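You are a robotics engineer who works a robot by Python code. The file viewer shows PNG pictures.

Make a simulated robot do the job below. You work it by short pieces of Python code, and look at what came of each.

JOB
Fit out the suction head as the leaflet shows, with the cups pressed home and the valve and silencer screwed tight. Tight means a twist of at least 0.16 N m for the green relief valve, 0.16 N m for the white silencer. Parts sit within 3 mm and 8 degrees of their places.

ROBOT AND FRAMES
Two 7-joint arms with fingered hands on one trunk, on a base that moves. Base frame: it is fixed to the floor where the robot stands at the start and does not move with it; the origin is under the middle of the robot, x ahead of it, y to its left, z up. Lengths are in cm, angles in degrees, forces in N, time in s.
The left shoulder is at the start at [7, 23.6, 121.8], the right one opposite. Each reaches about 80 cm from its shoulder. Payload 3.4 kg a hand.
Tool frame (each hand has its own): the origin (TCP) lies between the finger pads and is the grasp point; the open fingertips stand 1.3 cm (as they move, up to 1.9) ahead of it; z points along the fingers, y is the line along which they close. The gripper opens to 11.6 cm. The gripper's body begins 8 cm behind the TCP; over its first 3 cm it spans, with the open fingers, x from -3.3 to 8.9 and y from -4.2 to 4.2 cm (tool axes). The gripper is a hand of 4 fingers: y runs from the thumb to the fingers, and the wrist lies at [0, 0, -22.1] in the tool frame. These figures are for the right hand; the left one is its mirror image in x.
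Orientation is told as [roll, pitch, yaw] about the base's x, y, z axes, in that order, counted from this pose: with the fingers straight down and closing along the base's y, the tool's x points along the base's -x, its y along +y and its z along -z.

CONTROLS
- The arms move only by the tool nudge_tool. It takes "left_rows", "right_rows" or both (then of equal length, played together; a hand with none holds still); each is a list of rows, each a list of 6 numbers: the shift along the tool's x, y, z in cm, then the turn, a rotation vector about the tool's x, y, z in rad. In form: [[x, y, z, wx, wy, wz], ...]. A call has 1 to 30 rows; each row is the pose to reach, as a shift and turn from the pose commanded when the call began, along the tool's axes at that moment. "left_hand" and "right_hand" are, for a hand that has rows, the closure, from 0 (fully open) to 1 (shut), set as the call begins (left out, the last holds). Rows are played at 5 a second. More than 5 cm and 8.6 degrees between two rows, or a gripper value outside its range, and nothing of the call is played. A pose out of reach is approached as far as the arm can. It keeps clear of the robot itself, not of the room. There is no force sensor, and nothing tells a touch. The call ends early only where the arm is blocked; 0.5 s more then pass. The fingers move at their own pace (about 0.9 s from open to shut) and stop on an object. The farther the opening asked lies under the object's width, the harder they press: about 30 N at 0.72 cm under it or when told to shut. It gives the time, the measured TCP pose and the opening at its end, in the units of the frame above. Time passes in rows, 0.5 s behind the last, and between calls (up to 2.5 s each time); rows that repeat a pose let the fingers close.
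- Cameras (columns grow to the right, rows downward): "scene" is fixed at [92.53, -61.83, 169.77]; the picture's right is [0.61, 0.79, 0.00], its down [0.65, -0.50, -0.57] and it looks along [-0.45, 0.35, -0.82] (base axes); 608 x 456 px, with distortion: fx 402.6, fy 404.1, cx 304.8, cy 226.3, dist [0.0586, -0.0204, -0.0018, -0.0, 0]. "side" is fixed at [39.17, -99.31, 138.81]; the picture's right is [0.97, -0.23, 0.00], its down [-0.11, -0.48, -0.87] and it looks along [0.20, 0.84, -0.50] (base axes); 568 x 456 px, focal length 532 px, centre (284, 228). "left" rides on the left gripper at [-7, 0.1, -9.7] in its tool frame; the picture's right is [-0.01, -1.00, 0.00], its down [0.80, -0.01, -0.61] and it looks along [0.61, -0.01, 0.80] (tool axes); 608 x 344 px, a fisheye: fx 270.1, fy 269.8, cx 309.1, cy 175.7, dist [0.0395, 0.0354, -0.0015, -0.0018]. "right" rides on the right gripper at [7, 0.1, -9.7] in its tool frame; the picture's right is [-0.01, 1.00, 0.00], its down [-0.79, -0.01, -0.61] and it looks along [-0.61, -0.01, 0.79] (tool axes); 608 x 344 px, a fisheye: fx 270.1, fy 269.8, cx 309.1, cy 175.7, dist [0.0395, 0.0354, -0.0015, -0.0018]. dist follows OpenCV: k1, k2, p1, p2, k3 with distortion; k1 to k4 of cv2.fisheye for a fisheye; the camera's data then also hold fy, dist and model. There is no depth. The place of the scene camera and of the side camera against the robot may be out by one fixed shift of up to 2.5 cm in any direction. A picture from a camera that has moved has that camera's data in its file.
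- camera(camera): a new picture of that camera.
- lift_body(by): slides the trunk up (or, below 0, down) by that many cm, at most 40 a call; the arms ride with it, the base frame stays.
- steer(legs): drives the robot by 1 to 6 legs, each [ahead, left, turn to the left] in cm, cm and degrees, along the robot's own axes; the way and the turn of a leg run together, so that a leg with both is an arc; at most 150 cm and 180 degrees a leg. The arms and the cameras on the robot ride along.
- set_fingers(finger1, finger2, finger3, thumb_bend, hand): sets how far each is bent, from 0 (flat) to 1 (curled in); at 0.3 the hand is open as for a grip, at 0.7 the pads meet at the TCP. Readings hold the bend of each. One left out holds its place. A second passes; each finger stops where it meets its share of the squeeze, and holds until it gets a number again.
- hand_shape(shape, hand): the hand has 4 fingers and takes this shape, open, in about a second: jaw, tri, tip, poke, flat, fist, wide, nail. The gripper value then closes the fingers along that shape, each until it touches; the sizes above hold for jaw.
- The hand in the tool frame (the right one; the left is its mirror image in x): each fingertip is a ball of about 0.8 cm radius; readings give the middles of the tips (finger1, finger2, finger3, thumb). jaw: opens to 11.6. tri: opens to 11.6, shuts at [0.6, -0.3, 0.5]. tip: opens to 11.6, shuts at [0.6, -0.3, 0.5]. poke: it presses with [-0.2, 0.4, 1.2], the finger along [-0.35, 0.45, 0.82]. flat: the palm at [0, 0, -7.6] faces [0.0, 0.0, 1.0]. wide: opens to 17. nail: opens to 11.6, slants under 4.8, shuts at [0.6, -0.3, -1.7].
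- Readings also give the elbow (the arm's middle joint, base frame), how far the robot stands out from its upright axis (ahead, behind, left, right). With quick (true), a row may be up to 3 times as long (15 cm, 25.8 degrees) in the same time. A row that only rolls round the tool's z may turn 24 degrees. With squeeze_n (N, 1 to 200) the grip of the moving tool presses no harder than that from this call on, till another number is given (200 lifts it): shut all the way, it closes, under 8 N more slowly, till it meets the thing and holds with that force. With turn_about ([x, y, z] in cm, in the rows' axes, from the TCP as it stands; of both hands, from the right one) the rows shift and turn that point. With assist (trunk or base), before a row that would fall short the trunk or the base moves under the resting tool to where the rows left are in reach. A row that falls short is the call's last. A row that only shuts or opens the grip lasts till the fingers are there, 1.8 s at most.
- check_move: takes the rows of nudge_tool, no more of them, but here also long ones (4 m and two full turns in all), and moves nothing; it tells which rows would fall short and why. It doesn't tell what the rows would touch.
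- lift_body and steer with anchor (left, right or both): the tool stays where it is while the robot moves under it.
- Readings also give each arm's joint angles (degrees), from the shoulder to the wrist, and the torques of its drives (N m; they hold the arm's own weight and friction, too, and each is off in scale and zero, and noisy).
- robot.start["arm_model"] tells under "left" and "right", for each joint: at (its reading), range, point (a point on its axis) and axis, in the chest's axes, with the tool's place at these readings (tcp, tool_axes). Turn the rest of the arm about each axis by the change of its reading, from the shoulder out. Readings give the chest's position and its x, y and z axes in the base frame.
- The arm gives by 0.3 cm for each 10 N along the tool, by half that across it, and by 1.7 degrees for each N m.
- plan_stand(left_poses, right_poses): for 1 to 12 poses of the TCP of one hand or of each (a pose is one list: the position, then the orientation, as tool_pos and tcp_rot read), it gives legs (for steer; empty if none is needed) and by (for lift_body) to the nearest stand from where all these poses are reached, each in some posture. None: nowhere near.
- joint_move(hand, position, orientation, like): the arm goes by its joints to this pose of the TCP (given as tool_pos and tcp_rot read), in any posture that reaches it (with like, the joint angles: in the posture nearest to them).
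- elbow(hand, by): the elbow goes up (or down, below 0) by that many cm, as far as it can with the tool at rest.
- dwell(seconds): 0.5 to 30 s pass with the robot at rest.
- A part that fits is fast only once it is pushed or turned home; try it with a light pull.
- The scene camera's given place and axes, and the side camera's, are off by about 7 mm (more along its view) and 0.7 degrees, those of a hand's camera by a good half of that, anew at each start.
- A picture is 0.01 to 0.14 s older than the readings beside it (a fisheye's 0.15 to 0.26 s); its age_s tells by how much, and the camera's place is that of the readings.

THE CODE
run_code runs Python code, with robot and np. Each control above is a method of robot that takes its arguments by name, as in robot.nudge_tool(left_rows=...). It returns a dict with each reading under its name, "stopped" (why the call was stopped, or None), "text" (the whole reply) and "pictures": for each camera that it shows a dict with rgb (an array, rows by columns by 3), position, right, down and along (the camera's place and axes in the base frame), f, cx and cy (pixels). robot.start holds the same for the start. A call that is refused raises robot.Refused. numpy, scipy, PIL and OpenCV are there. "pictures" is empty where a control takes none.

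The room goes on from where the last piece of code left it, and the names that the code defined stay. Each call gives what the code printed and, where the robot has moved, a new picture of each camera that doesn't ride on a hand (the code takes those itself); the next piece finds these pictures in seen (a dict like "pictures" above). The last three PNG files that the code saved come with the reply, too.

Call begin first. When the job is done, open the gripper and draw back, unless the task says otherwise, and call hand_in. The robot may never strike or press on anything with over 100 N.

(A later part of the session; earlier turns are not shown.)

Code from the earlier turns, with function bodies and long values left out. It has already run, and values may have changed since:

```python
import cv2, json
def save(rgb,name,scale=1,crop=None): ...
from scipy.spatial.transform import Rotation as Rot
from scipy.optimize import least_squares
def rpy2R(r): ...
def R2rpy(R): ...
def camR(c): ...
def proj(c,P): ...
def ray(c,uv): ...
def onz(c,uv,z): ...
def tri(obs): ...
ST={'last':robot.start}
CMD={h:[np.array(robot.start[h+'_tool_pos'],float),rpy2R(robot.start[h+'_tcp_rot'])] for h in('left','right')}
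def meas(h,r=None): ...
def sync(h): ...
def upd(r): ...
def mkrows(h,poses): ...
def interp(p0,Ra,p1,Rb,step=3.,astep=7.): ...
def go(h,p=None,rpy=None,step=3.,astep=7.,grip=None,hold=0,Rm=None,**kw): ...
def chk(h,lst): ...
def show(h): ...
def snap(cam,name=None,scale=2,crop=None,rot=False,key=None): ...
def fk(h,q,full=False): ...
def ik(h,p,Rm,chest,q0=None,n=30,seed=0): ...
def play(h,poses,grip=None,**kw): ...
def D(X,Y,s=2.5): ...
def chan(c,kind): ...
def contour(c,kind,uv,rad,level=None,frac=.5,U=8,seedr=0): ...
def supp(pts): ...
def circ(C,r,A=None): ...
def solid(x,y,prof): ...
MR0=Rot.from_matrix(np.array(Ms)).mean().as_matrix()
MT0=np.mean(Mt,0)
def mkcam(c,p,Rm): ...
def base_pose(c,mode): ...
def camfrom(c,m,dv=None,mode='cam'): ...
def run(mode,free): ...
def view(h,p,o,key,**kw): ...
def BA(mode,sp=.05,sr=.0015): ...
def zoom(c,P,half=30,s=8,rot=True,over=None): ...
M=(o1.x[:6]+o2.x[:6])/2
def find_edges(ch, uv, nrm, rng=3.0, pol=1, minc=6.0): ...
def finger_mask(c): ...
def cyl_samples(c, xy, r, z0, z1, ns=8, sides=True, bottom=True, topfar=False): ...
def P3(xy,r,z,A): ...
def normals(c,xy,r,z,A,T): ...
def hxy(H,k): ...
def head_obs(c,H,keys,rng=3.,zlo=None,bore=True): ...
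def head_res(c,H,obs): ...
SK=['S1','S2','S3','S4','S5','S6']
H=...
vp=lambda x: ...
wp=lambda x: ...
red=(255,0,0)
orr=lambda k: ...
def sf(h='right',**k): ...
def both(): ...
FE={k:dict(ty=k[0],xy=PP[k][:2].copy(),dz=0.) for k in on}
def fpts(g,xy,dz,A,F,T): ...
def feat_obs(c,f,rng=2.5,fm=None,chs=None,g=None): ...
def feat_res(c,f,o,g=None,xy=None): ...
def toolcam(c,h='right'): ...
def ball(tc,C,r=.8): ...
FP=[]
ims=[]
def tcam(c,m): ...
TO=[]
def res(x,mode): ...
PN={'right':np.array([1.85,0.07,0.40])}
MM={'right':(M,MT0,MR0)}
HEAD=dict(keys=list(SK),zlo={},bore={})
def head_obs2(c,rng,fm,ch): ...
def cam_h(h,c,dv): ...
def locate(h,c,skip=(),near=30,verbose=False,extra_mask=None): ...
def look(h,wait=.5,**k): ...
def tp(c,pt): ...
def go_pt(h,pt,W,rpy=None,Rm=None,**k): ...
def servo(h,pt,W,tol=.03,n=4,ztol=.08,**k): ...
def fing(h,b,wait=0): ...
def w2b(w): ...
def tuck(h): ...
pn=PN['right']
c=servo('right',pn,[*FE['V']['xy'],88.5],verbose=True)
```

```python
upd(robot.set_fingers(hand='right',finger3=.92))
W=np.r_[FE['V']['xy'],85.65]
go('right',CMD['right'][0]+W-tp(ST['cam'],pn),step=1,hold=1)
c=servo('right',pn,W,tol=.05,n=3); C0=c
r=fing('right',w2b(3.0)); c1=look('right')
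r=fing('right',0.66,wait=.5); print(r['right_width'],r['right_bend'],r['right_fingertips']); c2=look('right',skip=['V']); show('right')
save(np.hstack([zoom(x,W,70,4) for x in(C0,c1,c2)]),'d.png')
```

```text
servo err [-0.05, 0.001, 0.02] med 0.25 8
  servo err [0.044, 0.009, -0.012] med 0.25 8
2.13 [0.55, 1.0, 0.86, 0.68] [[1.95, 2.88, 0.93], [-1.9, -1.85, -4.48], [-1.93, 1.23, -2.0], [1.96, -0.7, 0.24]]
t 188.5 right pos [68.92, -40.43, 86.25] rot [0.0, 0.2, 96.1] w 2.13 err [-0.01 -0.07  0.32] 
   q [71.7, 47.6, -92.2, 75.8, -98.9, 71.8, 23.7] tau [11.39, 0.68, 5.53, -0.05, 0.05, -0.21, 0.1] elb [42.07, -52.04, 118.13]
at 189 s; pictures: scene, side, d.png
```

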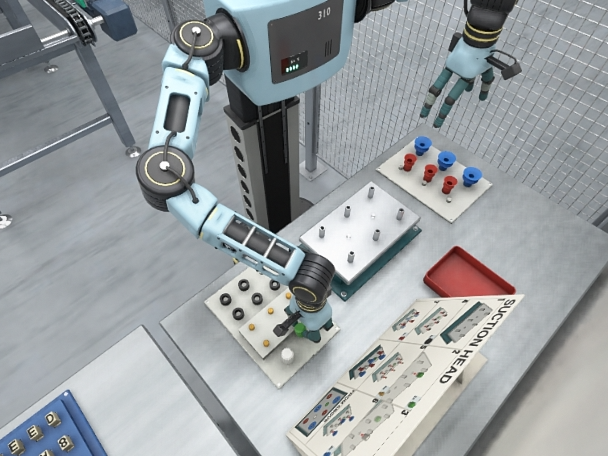

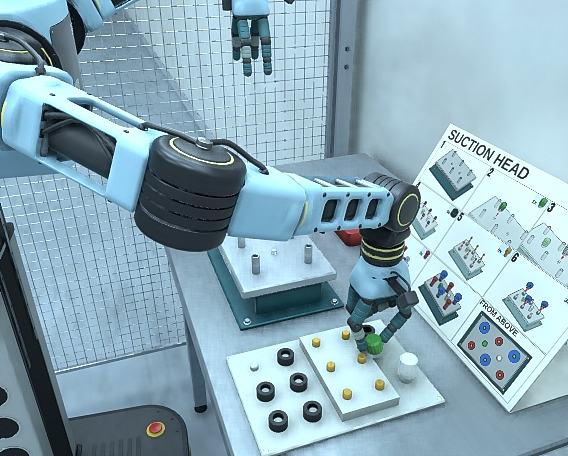

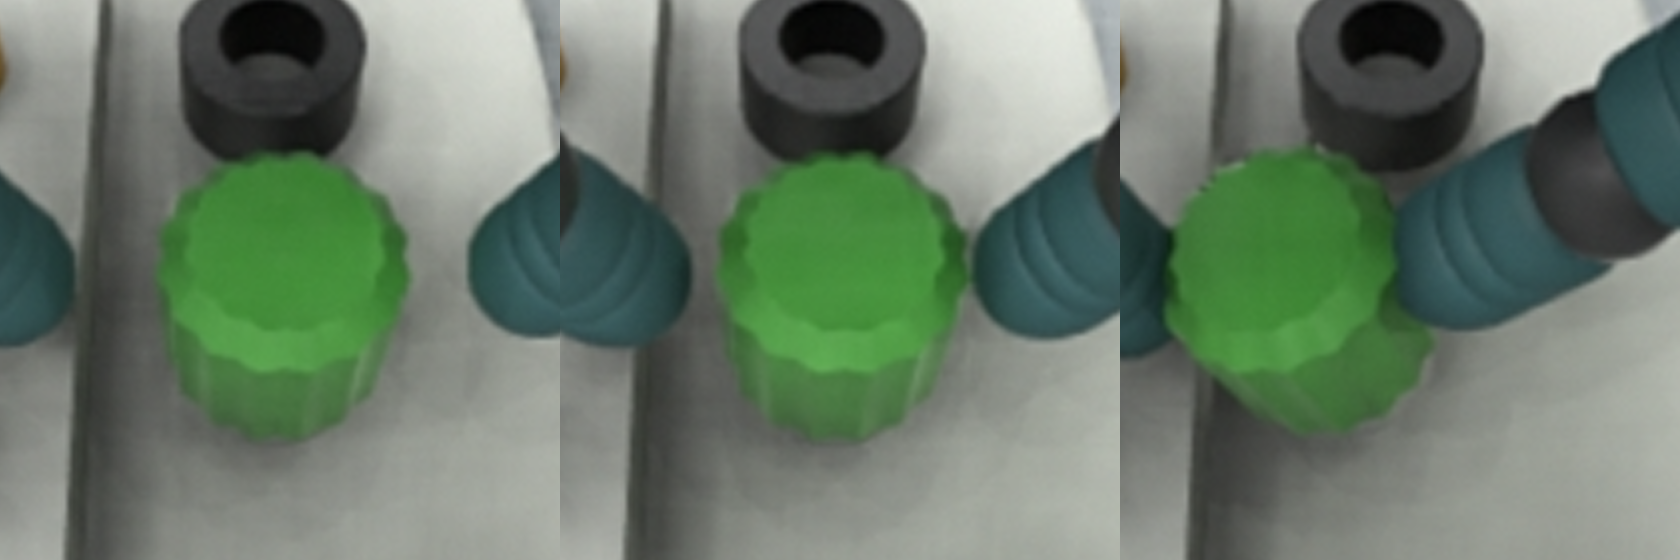

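```python
def axis_solid(top,ax,prof):
    ax=np.array(ax,float); ax/=np.linalg.norm(ax); e1=np.cross(ax,[0,1,0.]); e1/=np.linalg.norm(e1); A=np.stack([e1,np.cross(ax,e1),ax],1)
    return [circ(np.array(top)-ax*d,r,A) for r,d in prof]
VP=[(1.0,0),(1.27,.28),(1.27,2.3)]
for cc in(c1,c2):
    ct=contour(cc,'green',proj(cc,W+[-.5,0,-.3])[0],60,level=25); s=supp(ct)
    o=least_squares(lambda x:supp(proj(cc,np.concatenate(axis_solid(x[:3],[x[3],x[4],1],VP))))-s,[68.5,-42.15,86.5,-.2,0],loss='soft_l1',f_scale=.5)
    ax=np.array([o.x[3],o.x[4],1]); ax/=np.linalg.norm(ax); print(o.x[:3],np.degrees(np.arctan(o.x[3:])),'bottom',o.x[:3]-3.5*ax,o.fun.std())
sd2=robot.camera(camera='side')['pictures']['side']
save(np.hstack([zoom(c2,W,90,4,over=[(x,red) for x in axis_solid(o.x[:3],ax,VP+[(.9,3.5)])]),zoom(sd2,W+[0,0,-1],30,12,rot=False)]),'d.png')
print([tp(c2,np.array(t)+[-.05,.07,-.1]) for t in np.array(ST['last']['right_fingertips'])[[0,3]]])
```

```text
[ 69.2  -42.34  86.54] [-0.08 -5.82] bottom [ 69.21 -41.98  83.06] 0.23892332735704477
[ 67.94 -42.49  86.66] [-11.24  -7.96] bottom [ 68.61 -42.02  83.25] 0.49291430257169644
[array([ 66.25, -42.53,  85.35]), array([ 69.81, -42.17,  86.04])]
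at 189 s; pictures: d.png
```

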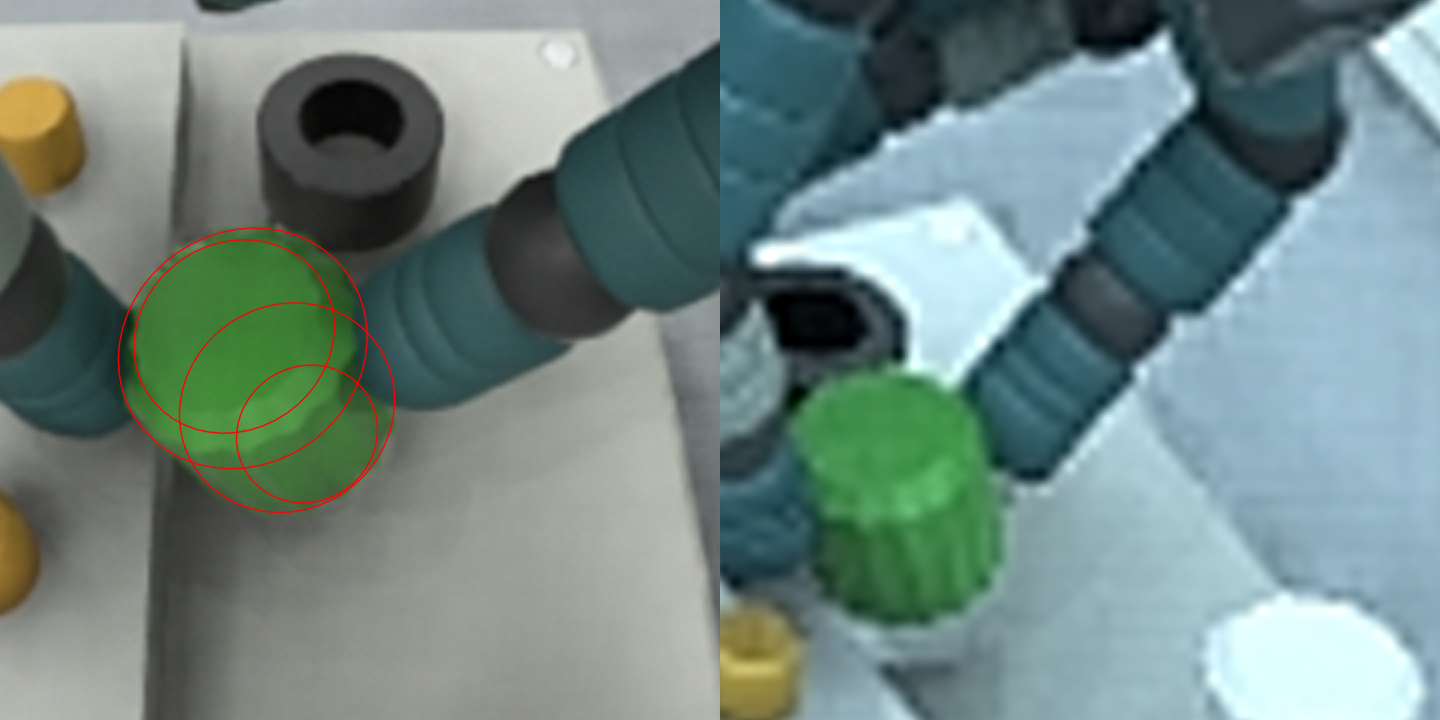

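```python
def fstate(h='right'):
    r=ST['last']; t=r[h+'_fingertips']; print('   w',r[h+'_width'],r[h+'_bend'],t[0],t[3],'tau',r[h+'_joint torques'])
r=fing('right',0.625,wait=.5); fstate(); c3=look('right',skip=['V'])
sd2=robot.camera(camera='side')['pictures']['side']
save(np.hstack([zoom(c3,W,90,4),zoom(sd2,W+[0,0,-1],30,12,rot=False)]),'d.png')
```

```text
w 2.65 [0.6, 1.0, 0.86, 0.62] [1.86, 2.2, 0.55] [1.81, -1.9, 0.39] tau [12.22, 1.0, 5.96, -0.05, 0.03, 0.04, 0.1]
at 191 s; pictures: scene, side, d.png
```

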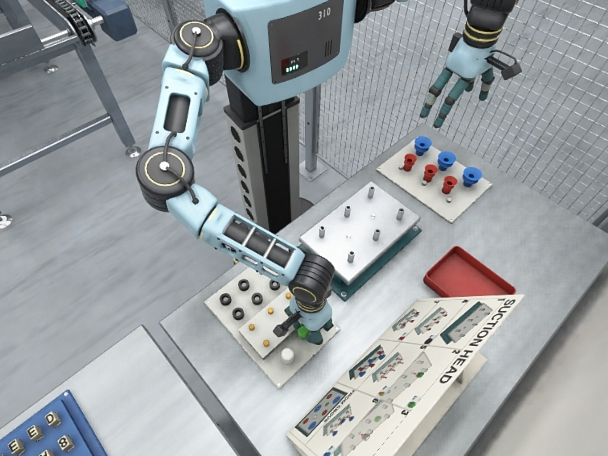

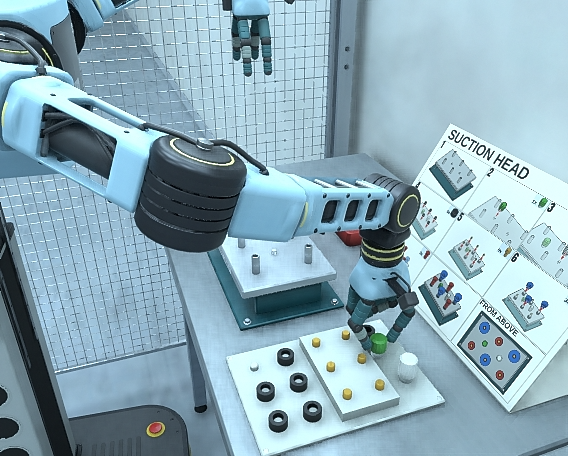

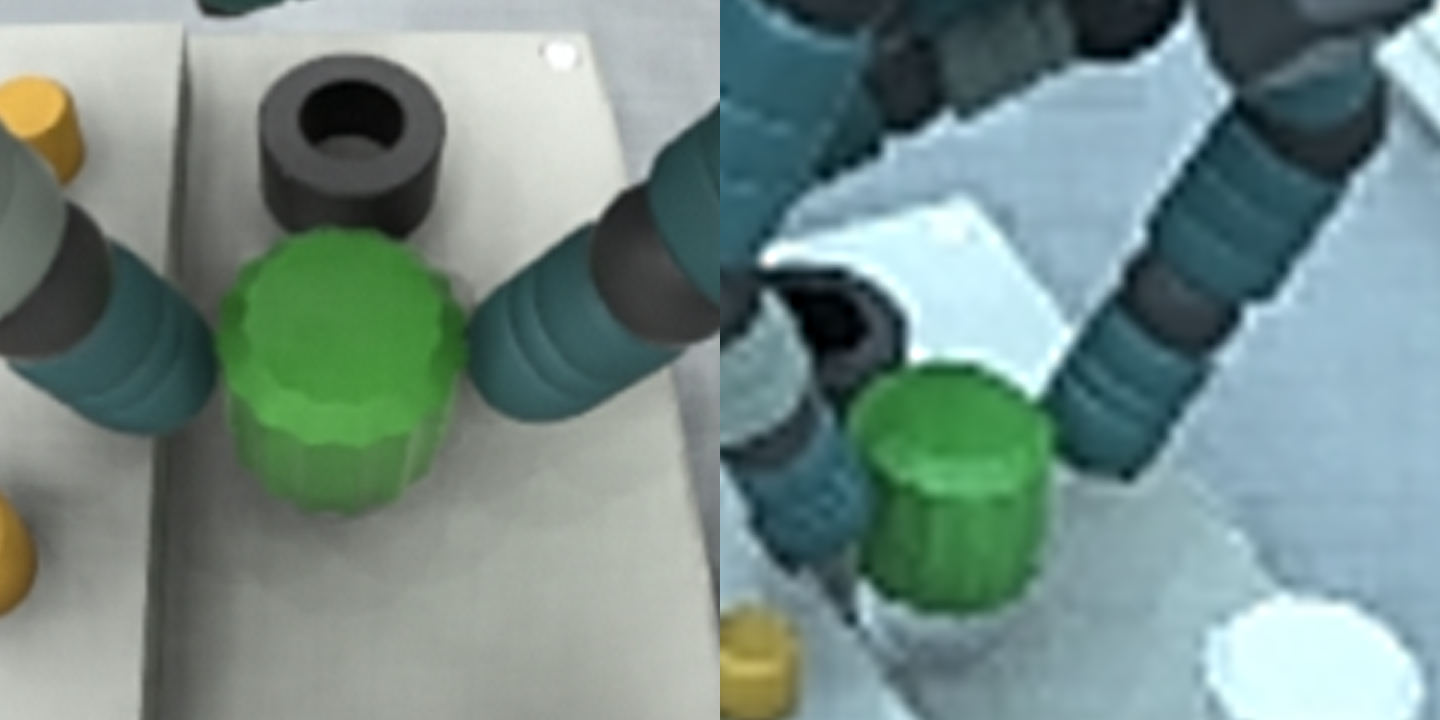

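```python
fing('right',w2b(4.0)); go('right',CMD['right'][0]+[0,0,6],step=1.5,hold=1)
for a,b in [(.69,.69),(.71,.71),(.72,.72),(.735,.735),(.76,.76),(.68,.68),(.76,.70),(.68,.68),(.76,.72)]:
    upd(robot.set_fingers(hand='right',finger1=a,thumb_bend=b)); upd(robot.dwell(seconds=.7)); print(a,b,end=''); fstate()
fing('right',.66); go('right',squeeze_n=12)
for a,b in [(.76,.76),(.68,.68),(.72,.72)]:
    upd(robot.set_fingers(hand='right',finger1=a,thumb_bend=b)); upd(robot.dwell(seconds=.7)); print('sq12',a,b,end=''); fstate()
fing('right',.56)
```

```text
0.69 0.69   w 0.43 [0.69, 1.0, 0.86, 0.69] [1.97, 1.04, 0.5] [1.91, -1.02, 0.52] tau [12.18, 0.75, 6.44, -0.12, 0.03, 0.04, 0.1]
0.71 0.71   w 0.0 [0.7, 1.0, 0.86, 0.71] [1.88, 0.84, 0.39] [1.83, -0.76, 0.34] tau [12.16, 0.7, 6.43, -0.1, 0.03, 0.04, 0.1]
0.72 0.72   w 0.0 [0.71, 1.0, 0.86, 0.72] [1.94, 0.73, 0.45] [1.83, -0.76, 0.34] tau [12.22, 0.69, 6.45, -0.11, 0.03, 0.04, 0.11]
0.735 0.735   w 0.0 [0.71, 1.0, 0.86, 0.72] [1.94, 0.73, 0.25] [1.91, -0.55, 0.41] tau [12.12, 0.69, 6.36, -0.1, 0.04, 0.04, 0.09]
0.76 0.76   w 0.0 [0.71, 1.0, 0.86, 0.74] [1.84, 0.77, 0.17] [1.94, -0.51, 0.33] tau [12.24, 0.65, 6.43, -0.11, 0.06, 0.07, 0.1]
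0.68 0.68   w 0.66 [0.68, 1.0, 0.86, 0.68] [1.96, 1.0, 0.51] [1.93, -1.11, 0.54] tau [12.19, 0.69, 6.33, -0.11, 0.03, 0.04, 0.1]
0.76 0.7   w 0.0 [0.73, 1.0, 0.86, 0.7] [1.87, 0.37, 0.03] [1.98, -0.97, 0.46] tau [12.29, 0.69, 6.43, -0.12, 0.05, 0.05, 0.08]
0.68 0.68   w 0.66 [0.68, 1.0, 0.86, 0.67] [1.97, 1.11, 0.48] [1.93, -1.11, 0.44] tau [12.26, 0.71, 6.44, -0.12, 0.02, 0.04, 0.11]
0.76 0.72   w 0.0 [0.73, 1.0, 0.86, 0.71] [1.97, 0.32, 0.11] [1.88, -0.81, 0.36] tau [12.25, 0.72, 6.34, -0.12, 0.03, 0.04, 0.09]
sq12 0.76 0.76   w 0.0 [0.71, 1.0, 0.86, 0.73] [1.91, 0.8, 0.18] [1.9, -0.46, 0.35] tau [12.13, 0.7, 6.39, -0.11, 0.02, 0.04, 0.1]
sq12 0.68 0.68   w 0.65 [0.68, 1.0, 0.86, 0.68] [1.84, 1.08, 0.38] [1.92, -1.08, 0.6] tau [12.17, 0.7, 6.36, -0.11, 0.04, 0.04, 0.1]
sq12 0.72 0.72   w 0.01 [0.71, 1.0, 0.86, 0.71] [1.91, 0.7, 0.27] [1.85, -0.64, 0.41] tau [12.28, 0.68, 6.35, -0.11, 0.03, 0.04, 0.1]
at 215 s; pictures: scene, side
```

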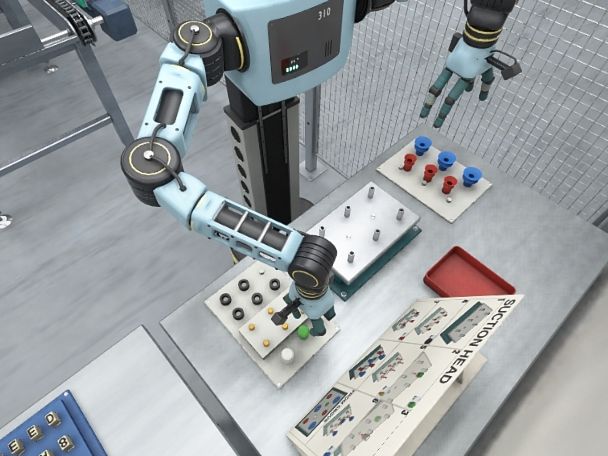

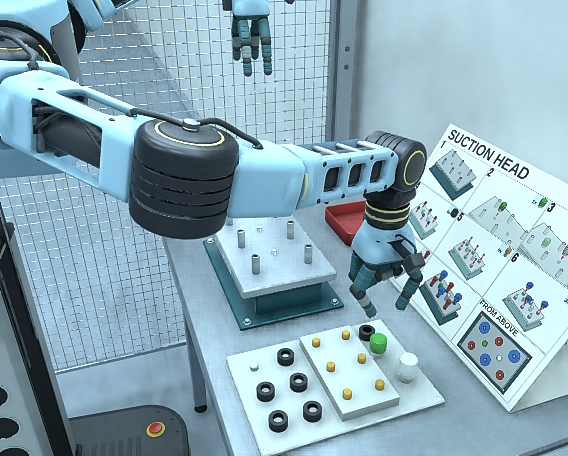

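```python
def untuck(h):
    upd(robot.set_fingers(hand=h,finger3=.5)); upd(robot.set_fingers(hand=h,finger2=.5)); upd(robot.dwell(seconds=.7))
def gw(w): return float(np.clip(1-w/11.6,0,1))
def grip(h,w,hold=2,**k):
    r=go(h,grip=gw(w),hold=hold,**k); return r
untuck('right'); grip('right',3.6,squeeze_n=30); fstate()
def refit(c,k,rng=4):
    f=FE[k]; fm=finger_mask(c); old=f['xy'].copy()
    for rg in(rng,rng,2,1.5):
        o=feat_obs(c,f,rg,fm)
        if o is None: print('refit failed',k); return
        s=least_squares(lambda x:feat_res(c,f,o,None,x)/.3,f['xy'],loss='soft_l1'); f['xy']=s.x
    print('  refit',k,f['xy'].round(3).tolist(),'moved',(f['xy']-old).round(3).tolist(),'med %.2f'%(np.median(np.abs(s.fun))*.3))
go_pt('right',pn,[*FE['V']['xy'],89],[0,0,60],step=2,hold=1)
c=look('right',skip=['V'],verbose=True); refit(c,'V',6)
W=np.r_[FE['V']['xy'],85.75]
go('right',CMD['right'][0]+W-tp(c,pn),step=1,hold=1)
c=servo('right',pn,W,tol=.05,n=3); ims=[zoom(c,W,70,3)]
for w in [2.7,2.35,2.0,1.65]:
    grip('right',w,hold=3); fstate(); c=look('right',skip=['V'],wait=0); ims.append(zoom(c,W,70,3))
save(np.hstack(ims),'d.png'); save(c['rgb'][::-1,::-1],'r.png',2)
```

```text
w 3.66 [0.58, 0.58, 0.57, 0.57] [1.98, 2.63, 0.4] [1.91, -2.63, 0.34] tau [12.13, 0.69, 6.44, -0.13, 0.04, 0.04, 0.1]
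  loc dv [-0.12  0.14  0.04] [-0.   -0.14 -0.33] med 0.26 ['B1', 'B4', 'B5', 'R1', 'R6', 'S3', 'S6', 'S6']
  refit V [68.963, -42.089] moved [-0.221, 0.06] med 0.30
  servo err [-0.033, 0.009, 0.003] med 0.37 7
   w 2.71 [0.6, 0.61, 0.61, 0.61] [1.87, 2.21, 0.47] [1.84, -2.18, 0.52] tau [12.62, 1.21, 5.88, -0.16, 0.05, 0.06, 0.11]
   w 2.32 [0.63, 0.65, 0.66, 0.62] [1.9, 1.96, 0.46] [1.94, -1.97, 0.55] tau [12.87, 1.09, 5.83, 0.08, 0.06, 0.09, 0.12]
   w 2.01 [0.62, 0.65, 0.65, 0.63] [1.89, 1.91, 0.5] [1.85, -1.86, 0.5] tau [12.18, 0.56, 5.55, -0.21, 0.05, 0.06, 0.12]
   w 1.95 [0.63, 0.72, 0.72, 0.62] [1.88, 1.74, 0.55] [1.91, -1.81, 0.37] tau [12.64, 0.98, 5.97, -0.09, 0.05, 0.07, 0.1]
at 230 s; pictures: scene, side, r.png
```

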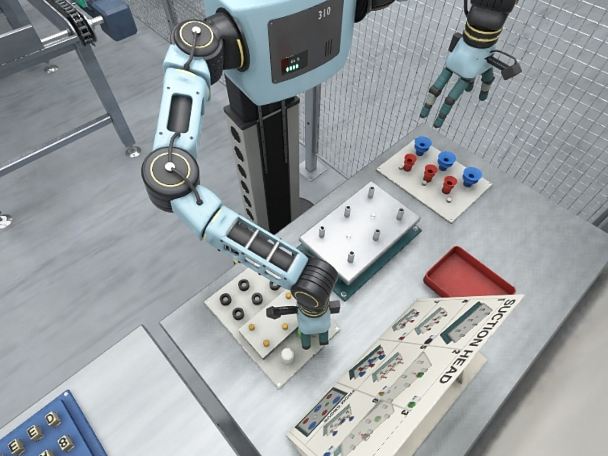

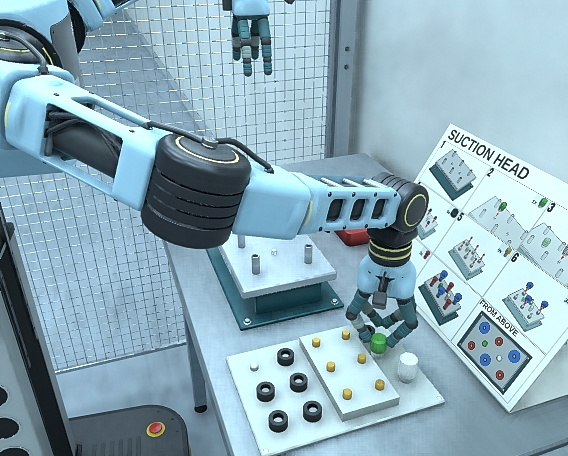

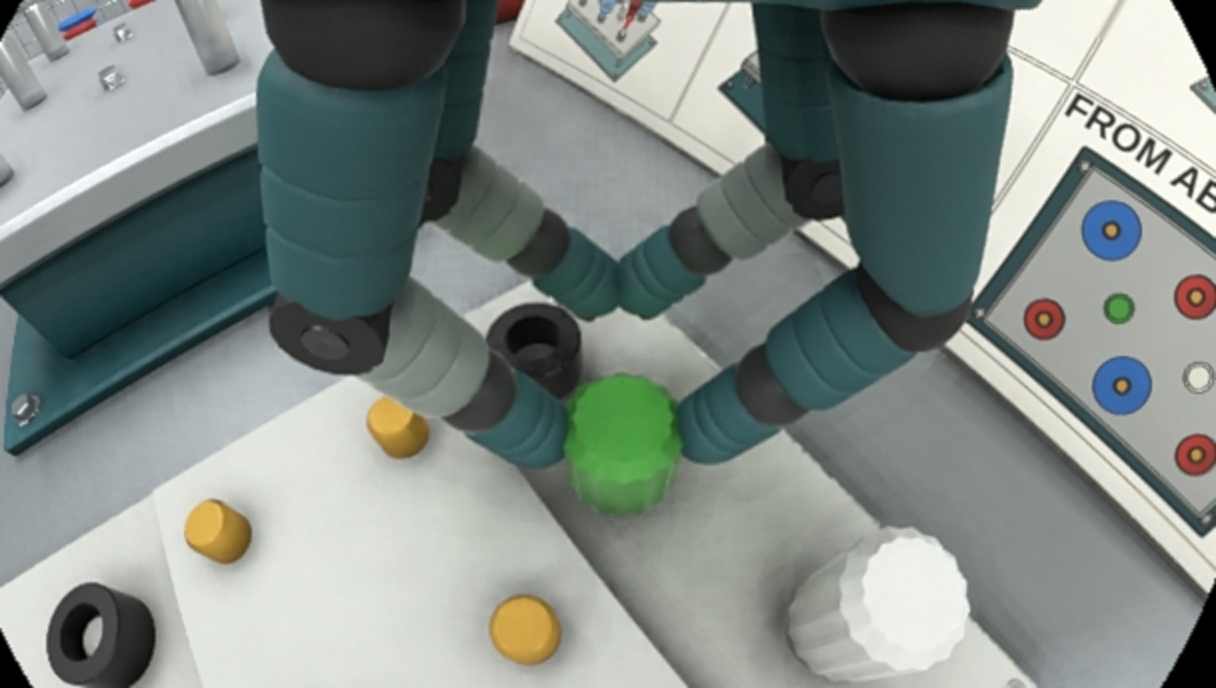

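```python
def inhand_from_world(c,Pw):
    p,Rt=c['tool']; return dict(b=Rt.T@(np.array(Pw)-p),ax=Rt.T@np.array([0,0,1.]))
Cg=c; IH=inhand_from_world(c,np.r_[FE['V']['xy'],82.99]); print(IH, 'pinch z',tp(c,pn))
go('right',CMD['right'][0]+[0,0,2],step=.7,hold=1); go('right',CMD['right'][0]+[0,0,11],step=2,hold=1); fstate()
c=look('right',skip=['V']); tc=tcam(c,M)
VP=[(1.0,0),(1.27,.28),(1.27,2.3),(.9,3.5)]
ov=[(x,red) for x in axis_solid(IH['b']+3.5*IH['ax'],IH['ax'],VP)]
tg=tcam(Cg,M)
sd2=robot.camera(camera='side')['pictures']['side']
save(np.hstack([zoom(tg,pn,50,5,over=ov),zoom(tc,pn,50,5,over=ov),zoom(sd2,tp(c,pn)+[0,0,-1],25,10,rot=False)]),'d.png')
```

```text
{'b': array([1.85, 0.12, 3.18]), 'ax': array([ 0., -0., -1.])} pinch z [ 69.   -42.11  85.77]
   w 1.84 [0.63, 0.71, 0.72, 0.63] [1.88, 1.74, 0.55] [1.88, -1.78, 0.48] tau [13.04, 0.51, 6.89, -0.39, 0.1, 0.12, 0.07]
at 234 s; pictures: scene, side, d.png
```

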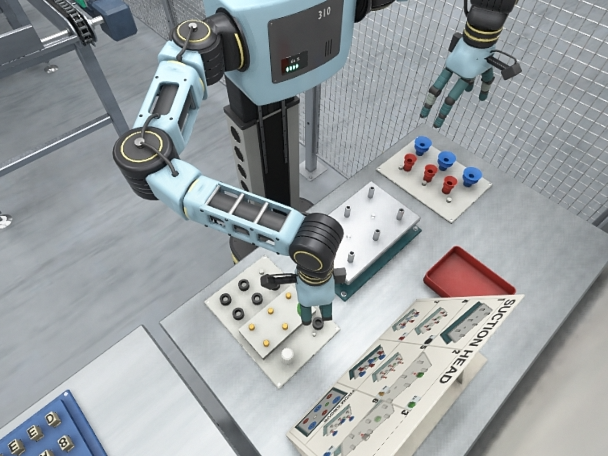

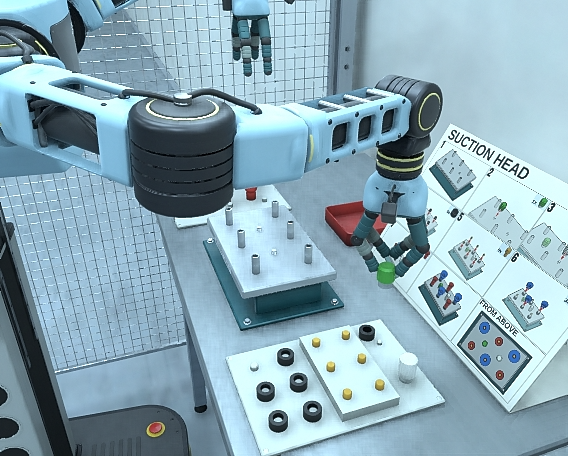

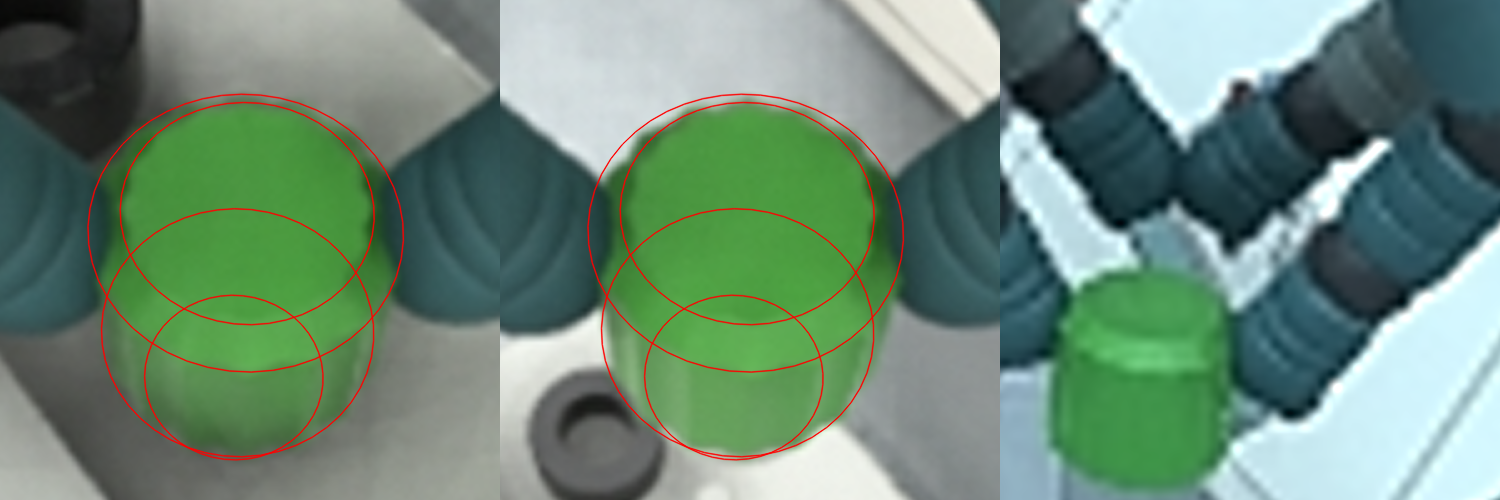

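```python
FEV=FE.pop('V'); IH['b']=np.array([1.85,.09,3.18]); sync('left')
chk('left',[([63,11,120],[0,0,0])])
for p in ([61,7.5,119],[63,11,120]):
    go('left',p,step=2,grip=.7); print(ST['last']['left_elbow'],ST['last']['stands out'],ST['last']['left_joint angles'])
U1=hxy(H,'U1'); U2=hxy(H,'U2'); print(U1,U2)
b=IH['b']
go_pt('right',b,[64,-36,97.5],[0,0,90],step=3,astep=8)
go_pt('right',b,[*U1,97.5],[0,0,170],step=3,astep=8)
go_pt('right',b,[*U1,95],[0,0,276],step=3,astep=8); show('right')
c=look('right',verbose=True); print(tp(c,b))
save(c['rgb'][::-1,::-1],'r.png',2)
```

```text
every row is in reach
left fingertips at the last pose, as now bent (base frame): [[64.9, 17.6, 119.4], [61.1, 17.6, 119.4], [61.1, 4.4, 119.4], [64.9, 4.4, 119.4]]
[42.87, 30.73, 132.91] [60.0, 26.3, 47.5, 49.8] [111.1, 45.2, -87.2, 100.7, -72.1, 104.2, -32.0]
[42.19, 31.8, 132.58] [60.0, 26.3, 48.4, 49.7] [111.2, 47.3, -86.9, 95.4, -73.8, 106.7, -39.2]
[ 56.67 -10.76] [ 57.66 -19.72]
t 244.0 right pos [56.89, -12.67, 98.17] rot [-0.1, -0.1, -84.1] w 1.84 err [ 0.12 -0.06 -0.01] 
   q [85.6, 23.7, -93.1, 104.5, -95.2, 86.3, -105.0] tau [12.33, -0.61, 6.79, 0.04, 0.1, 0.08, 0.08] elb [49.32, -41.86, 122.9]
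  loc dv [-0.03  0.1   0.07] [-0.   -0.    0.13] med 0.12 ['S1', 'S1', 'S4', 'S4', 'S6']
[ 56.66 -10.66  95.06]
at 245 s; pictures: scene, side, r.png
```

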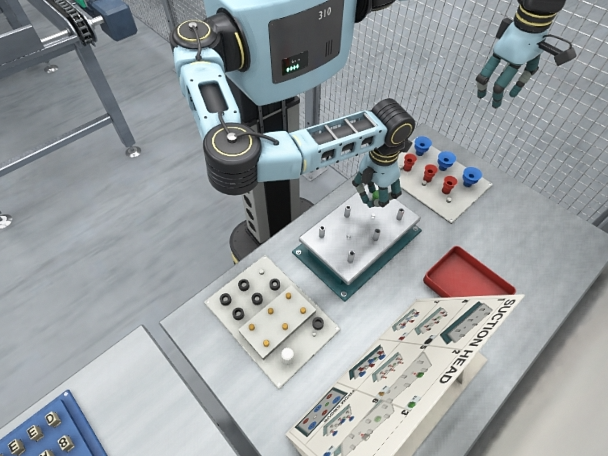

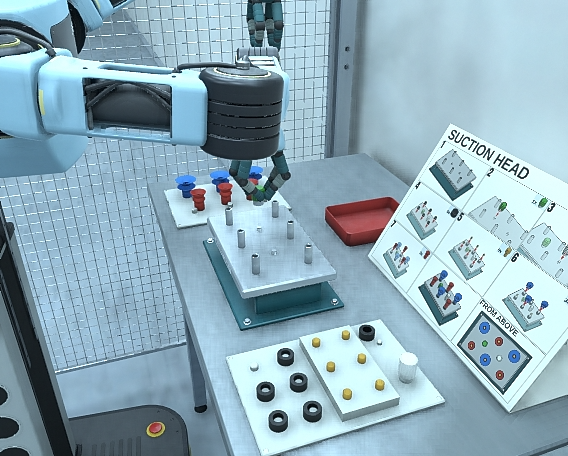

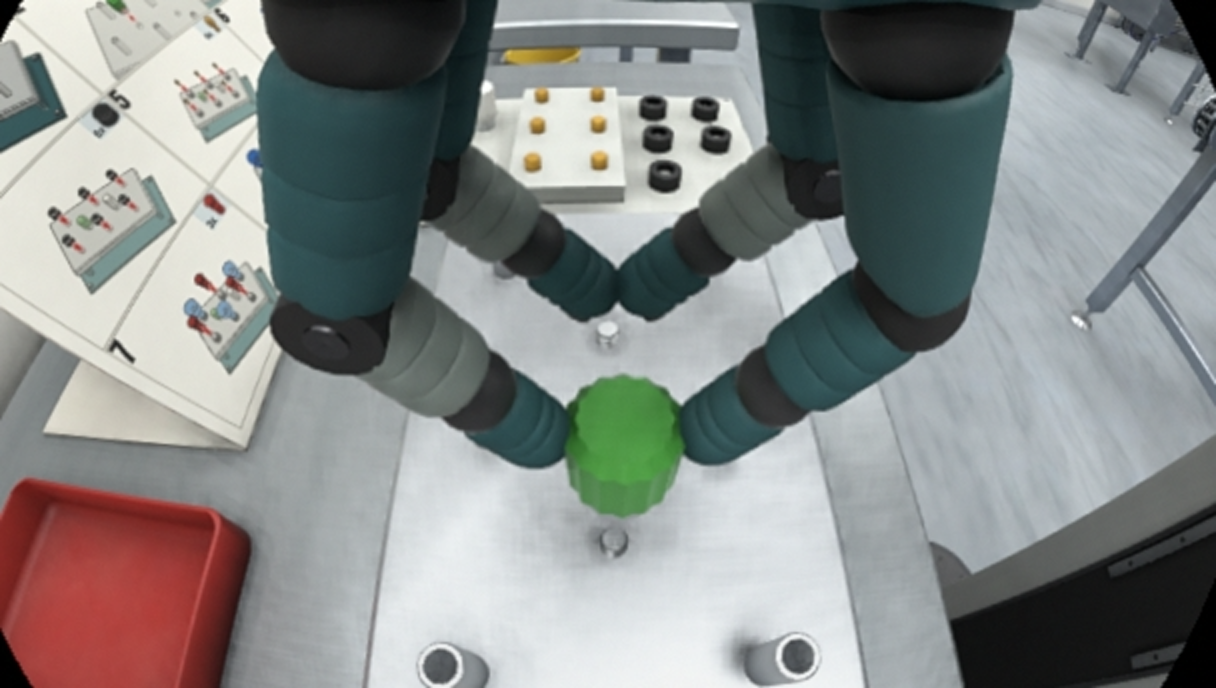

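```python
tc=tcam(c,M)
def onx(tc,uv,x): d=ray(tc,uv); return tc['position']+d*(x-tc['position'][0])/d[0]
print('knuckle',onx(tc,D(345,335,2),1.9),onx(tc,D(915,300,2),1.9),'base',onx(tc,D(365,10,2),1.9),onx(tc,D(915,10,2),1.9),'spare knuckle',onx(tc,D(820,188,2),-1.9))
def finger_pts(t):
    s=np.sign(t[1]) if abs(t[1])>.01 else 1; return s
def geo_mask(h,c,grow=.15):
    m,t0,r0_=MM[h]; tc=mkcam(c,t0+m[:3],Rot.from_rotvec(m[3:6]).as_matrix()@r0_); out=np.zeros((344,608),np.uint8)
    for t,s in zip(np.array(c['tips']),(1,1,-1,-1)):
        B=np.array([2.9,-7.9]); T=np.array([t[1]*s,t[2]]); L1,L2=4.75,5.0; d=T-B; n=np.linalg.norm(d); a=(L1**2-L2**2+n*n)/(2*n); hh=np.sqrt(max(L1**2-a*a,0))
        K=B+d*a/n+hh*np.array([d[1],-d[0]])/n
        for p,q,ra,rb in((T,K,.8,1.15),(K,B,1.25,1.4)):
            for f in np.linspace(0,1,9):
                P=p+(q-p)*f; C=[np.sign(t[0])*1.9,P[0]*s,P[1]]
                cv2.fillConvexPoly(out,np.int32(np.clip(proj(tc,ball(tc,C,ra+(rb-ra)*f+grow)),-2000,2000)),1)
    return out
_fm=finger_mask
def look(h,wait=.5,**k):
    if wait: upd(robot.dwell(seconds=wait))
    c=snap(h); c=locate(h,c,extra_mask=geo_mask(h,c),**k); ST['cam']=c; return c
go_pt('right',b,[*U1,92],step=1.5,hold=1); c=look('right',verbose=True); print(tp(c,b))
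W=np.r_[U1,90.5]; go('right',CMD['right'][0]+W-tp(c,b),step=.7,hold=1)
c=servo('right',b,W,tol=.04,n=3,verbose=True); show('right')
def overlay(c,extra=[],s=2):
    im=c['rgb'].copy(); gm=geo_mask('right',c) if False else None
    im=cv2.resize(im,None,fx=s,fy=s,interpolation=cv2.INTER_CUBIC)
    L=[(circ(np.r_[hxy(H,k),H[5]],H[7]),red) for k in SK]+extra
    for pts,col in L:
        if ((pts-c['position'])@c['along']).min()>0: cv2.polylines(im,[np.int32(((proj(c,pts)+.5)*s-.5)*16)],True,col,1,cv2.LINE_AA,4)
    return np.ascontiguousarray(im[::-1,::-1])
im=overlay(c); gm=cv2.resize(geo_mask('right',c),None,fx=2,fy=2)[::-1,::-1]; im[gm>0]=im[gm>0]*.7+[60,0,0]
save(im,'r.png')
```

```text
knuckle [ 1.9   4.75 -3.08] [ 1.9  -4.45 -3.84] base [ 1.9   2.79 -8.1 ] [ 1.9  -2.56 -8.2 ] spare knuckle [-1.9  -4.14 -3.13]
  loc dv [-0.12  0.17  0.  ] [0.01 0.   0.01] med 0.17 ['S1', 'S1', 'S2', 'S3', 'S3', 'S4', 'S4', 'S6']
[ 56.69 -10.63  92.04]
  loc dv [-0.03  0.12  0.05] [0.   0.01 0.09] med 0.16 ['S1', 'S1', 'S2', 'S2', 'S3', 'S3', 'S4', 'S4']
  servo err [-0.002, 0.085, -0.04] med 0.16 8
  loc dv [ 0.05  0.   -0.03] [-0.01  0.01  0.05] med 0.24 ['S1', 'S1', 'S2', 'S2', 'S3', 'S3', 'S4', 'S4', 'S6']
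  servo err [0.029, 0.039, 0.017] med 0.24 9
  loc dv [-0.02  0.19  0.02] [-0.05  0.01  0.14] med 0.20 ['S1', 'S1', 'S2', 'S2', 'S3', 'S3', 'S4', 'S4', 'S5']
  servo err [0.0, -0.095, -0.035] med 0.20 9
  loc dv [ 0.05  0.11 -0.04] [-0.01  0.02  0.07] med 0.16 ['S1', 'S1', 'S2', 'S2', 'S3', 'S3', 'S4', 'S4', 'S5', 'S6']
  servo err [0.012, 0.004, 0.04] med 0.16 10
t 250.6 right pos [56.86, -12.69, 93.65] rot [0.0, -0.1, -84.2] w 1.84 err [0.09 0.02 0.06] 
   q [81.5, 23.2, -96.7, 102.5, -100.0, 82.0, -105.4] tau [11.86, -1.13, 6.67, 0.24, 0.09, 0.01, 0.11] elb [48.79, -42.17, 120.65]
at 251 s; pictures: scene, side, r.png
```

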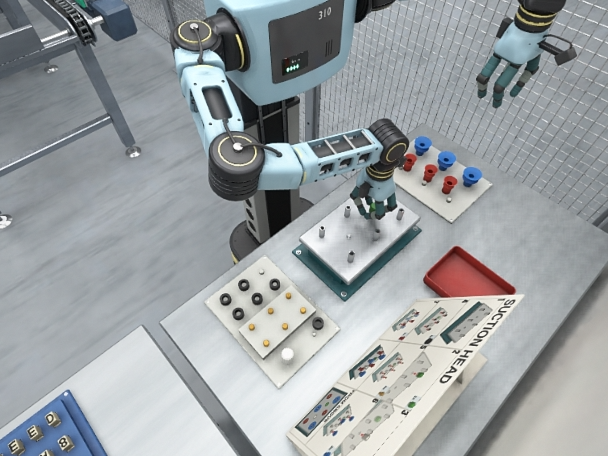

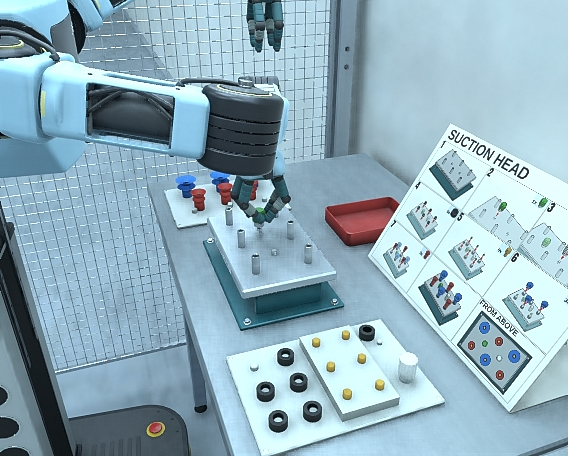

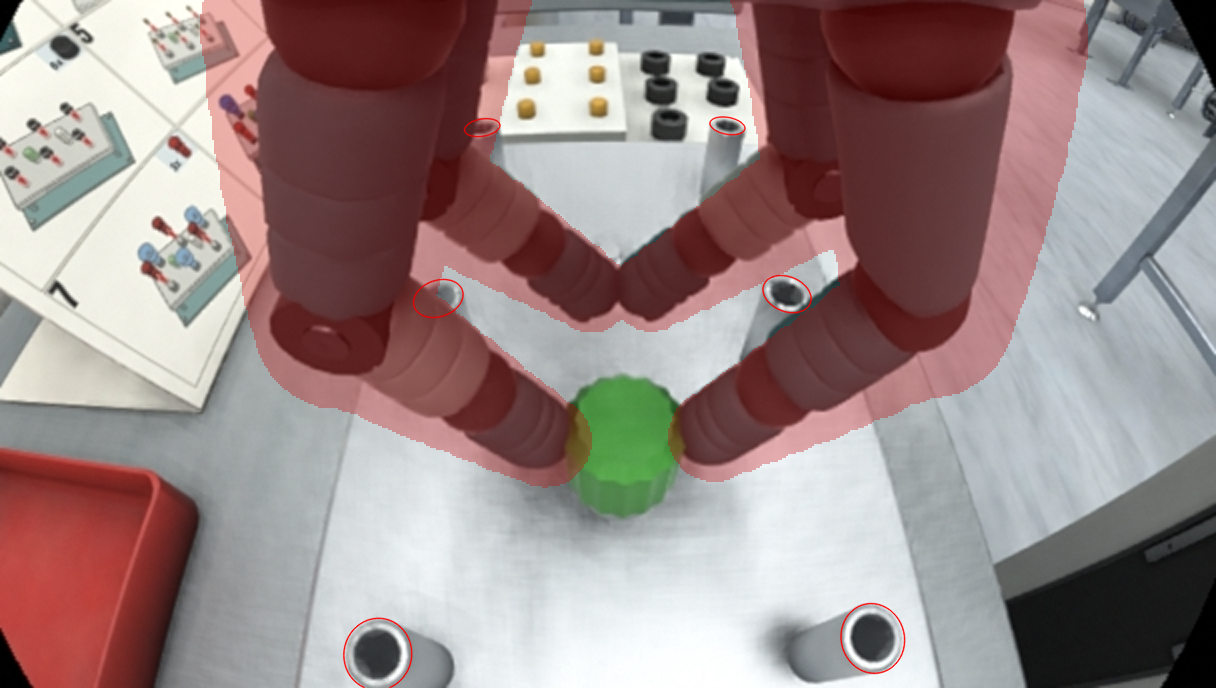

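```python
def blob(c,kind,level,pt=None,h='right',rad=60):
    m,t0,r0_=MM[h]; tc=mkcam(c,t0+m[:3],Rot.from_rotvec(m[3:6]).as_matrix()@r0_)
    ct=contour(c,kind,proj(tc,PN[h] if pt is None else pt)[0],rad,level=level)
    if ct is None: return np.full(4,np.nan)
    s=supp(ct); mo=cv2.moments(ct.astype(np.float32)); return np.array([mo['m10']/mo['m00'],mo['m01']/mo['m00'],s[4],-s[12]])
def report(h,pt,W,kind=None,level=25,**k):
    c=look(h,**k); r=ST['last']; P=tp(c,pt); cm=CMD[h][0]+CMD[h][1]@pt
    s='cmdz %.2f  z %.2f dxy %s'%(cm[2],P[2],(P[:2]-W[:2]).round(2).tolist())
    if kind: s+=' blob %s'%(blob(c,kind,level,h=h)-ST.get('b0',0)).round(1).tolist()
    t=np.array(r[h+'_fingertips'])[[0,3]]
    print(s,'tips y %.2f z %.2f'%(t[:,1].mean(),t[:,2].mean()),'tau',r[h+'_joint torques'],'yaw %.1f'%R2rpy(c['tool'][1])[2]); return c
ST['b0']=blob(c,'green',25)
for dz in [.3,.2,.15,.15,.15,.15]:
    go('right',CMD['right'][0]-[0,0,dz],hold=1); c=report('right',b,W,'green')
sd2=robot.camera(camera='side')['pictures']['side']
save(np.hstack([zoom(c,tp(c,pn),60,5),zoom(sd2,tp(c,pn)+[0,0,-1],30,10,rot=False)]),'d.png')
```

```text
cmdz 90.11  z 90.17 dxy [-0.03, -0.03] blob [0.0, 0.0, 0.0, 0.0] tips y -0.03 z 0.48 tau [11.78, -0.98, 6.66, 0.35, 0.09, 0.02, 0.1] yaw -84.2
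cmdz 89.91  z 90.01 dxy [0.01, -0.03] blob [0.0, -0.4, -0.1, -0.6] tips y -0.03 z 0.48 tau [11.81, -0.53, 6.6, 0.3, 0.09, 0.06, 0.11] yaw -84.1
cmdz 89.76  z 89.82 dxy [0.0, 0.02] blob [0.3, -0.3, -0.2, -0.4] tips y -0.03 z 0.48 tau [11.11, 0.09, 5.69, 0.16, 0.13, 0.43, 0.09] yaw -84.2
cmdz 89.61  z 89.79 dxy [0.0, 0.02] blob [0.2, 0.0, 0.1, -0.1] tips y 0.04 z 0.41 tau [10.27, -0.01, 4.84, 0.12, 0.21, 0.57, 0.08] yaw -84.2
cmdz 89.46  z 89.73 dxy [0.02, 0.03] blob [-0.2, 0.8, 1.4, 0.4] tips y 0.04 z 0.41 tau [9.31, 0.17, 3.89, -0.04, 0.14, 0.51, 0.09] yaw -84.2
cmdz 89.31  z 89.70 dxy [0.02, 0.04] blob [-0.2, 1.0, 1.6, 0.8] tips y 0.04 z 0.41 tau [8.26, 0.15, 3.03, -0.19, 0.14, 0.47, 0.09] yaw -84.2
at 257 s; pictures: scene, side, d.png
```

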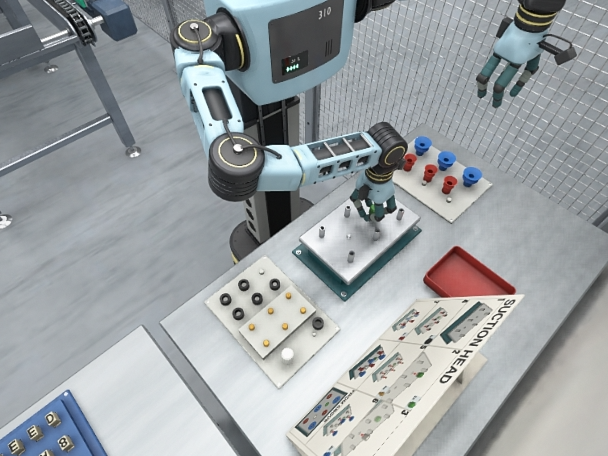

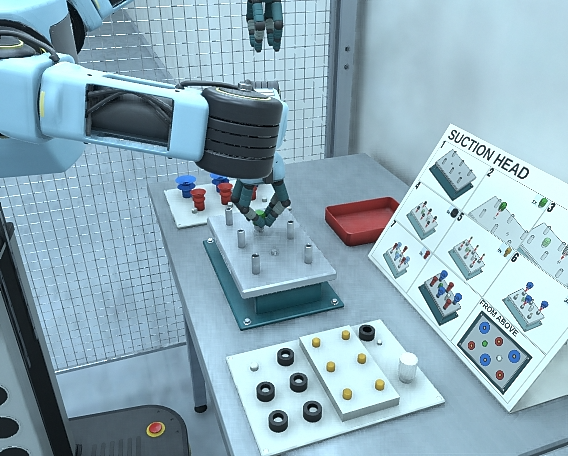

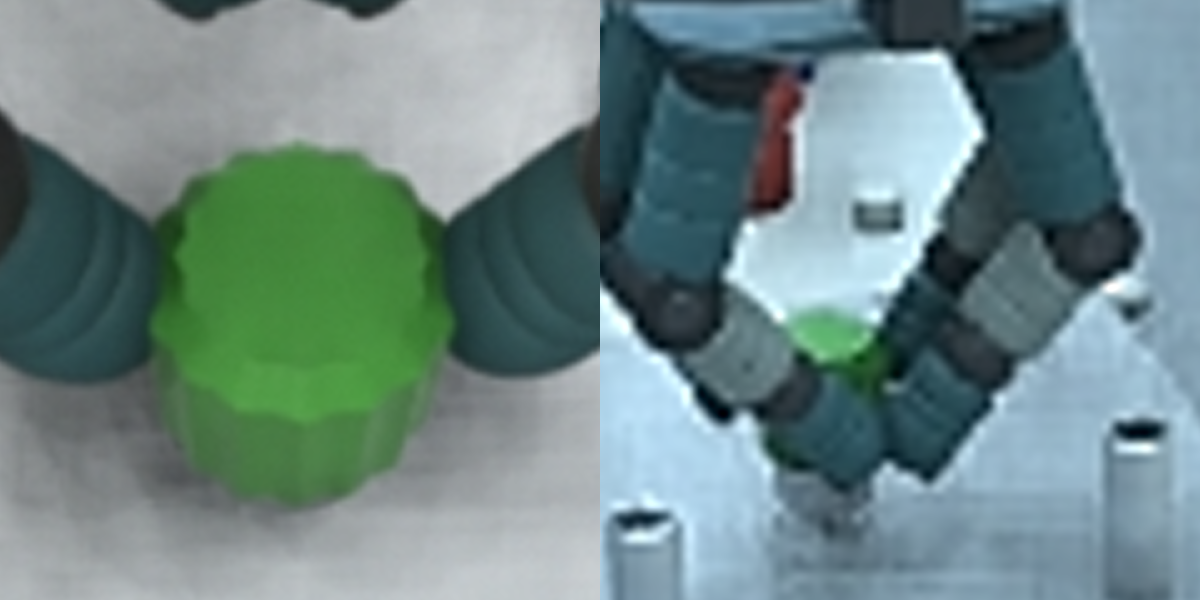

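```python
def turn(h,pt,deg,dz=0,astep=6,hold=1,center=None):
    p0,Ra=CMD[h]; C=p0+Ra@pt; n=int(np.ceil(abs(deg)/astep)); poses=[]
    for i in range(1,n+1):
        Rb=Rot.from_euler('z',deg*i/n,degrees=True).as_matrix()@Ra; Ci=C+np.array([0,0,dz*i/n])
        if center is not None: Ci[:2]+=(np.array(center)-C[:2])*i/n
        poses.append((Ci-Rb@pt,Rb))
    return play(h,poses+[poses[-1]]*hold)
go('right',CMD['right'][0]+[0,0,.2],hold=1); c=report('right',b,W,'green')
ims=[]
for i in range(4):
    turn('right',b,-40); c=report('right',b,W,'green'); ims.append(zoom(c,tp(c,pn),50,3))
save(np.hstack(ims),'d.png')
```

```text
cmdz 89.51  z 89.74 dxy [0.01, 0.02] blob [-0.1, 0.5, 0.9, 0.1] tips y 0.04 z 0.41 tau [9.9, -0.53, 4.23, -0.09, 0.12, 0.53, 0.11] yaw -84.2
cmdz 89.51  z 89.72 dxy [0.03, 0.02] blob [-0.1, 0.9, 0.4, 0.5] tips y 0.04 z 0.41 tau [9.78, -0.98, 4.99, 0.49, 0.28, -0.03, 0.1] yaw -123.9
cmdz 89.51  z 89.69 dxy [0.06, -0.01] blob [-0.4, 1.1, 1.0, 1.0] tips y 0.04 z 0.41 tau [10.09, -0.68, 5.23, 0.19, 0.01, -0.03, 0.13] yaw -164.0
cmdz 89.51  z 89.66 dxy [0.05, -0.04] blob [0.2, 1.7, 1.8, 1.2] tips y 0.04 z 0.41 tau [10.51, -0.88, 5.49, 0.11, -0.29, -0.25, 0.1] yaw 156.1
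cmdz 89.51  z 89.63 dxy [0.03, -0.03] blob [0.5, 1.3, 1.4, 0.9] tips y 0.02 z 0.45 tau [10.95, -1.65, 5.8, 0.16, -0.45, -0.46, 0.09] yaw 115.9
at 268 s; pictures: scene, side, d.png
```

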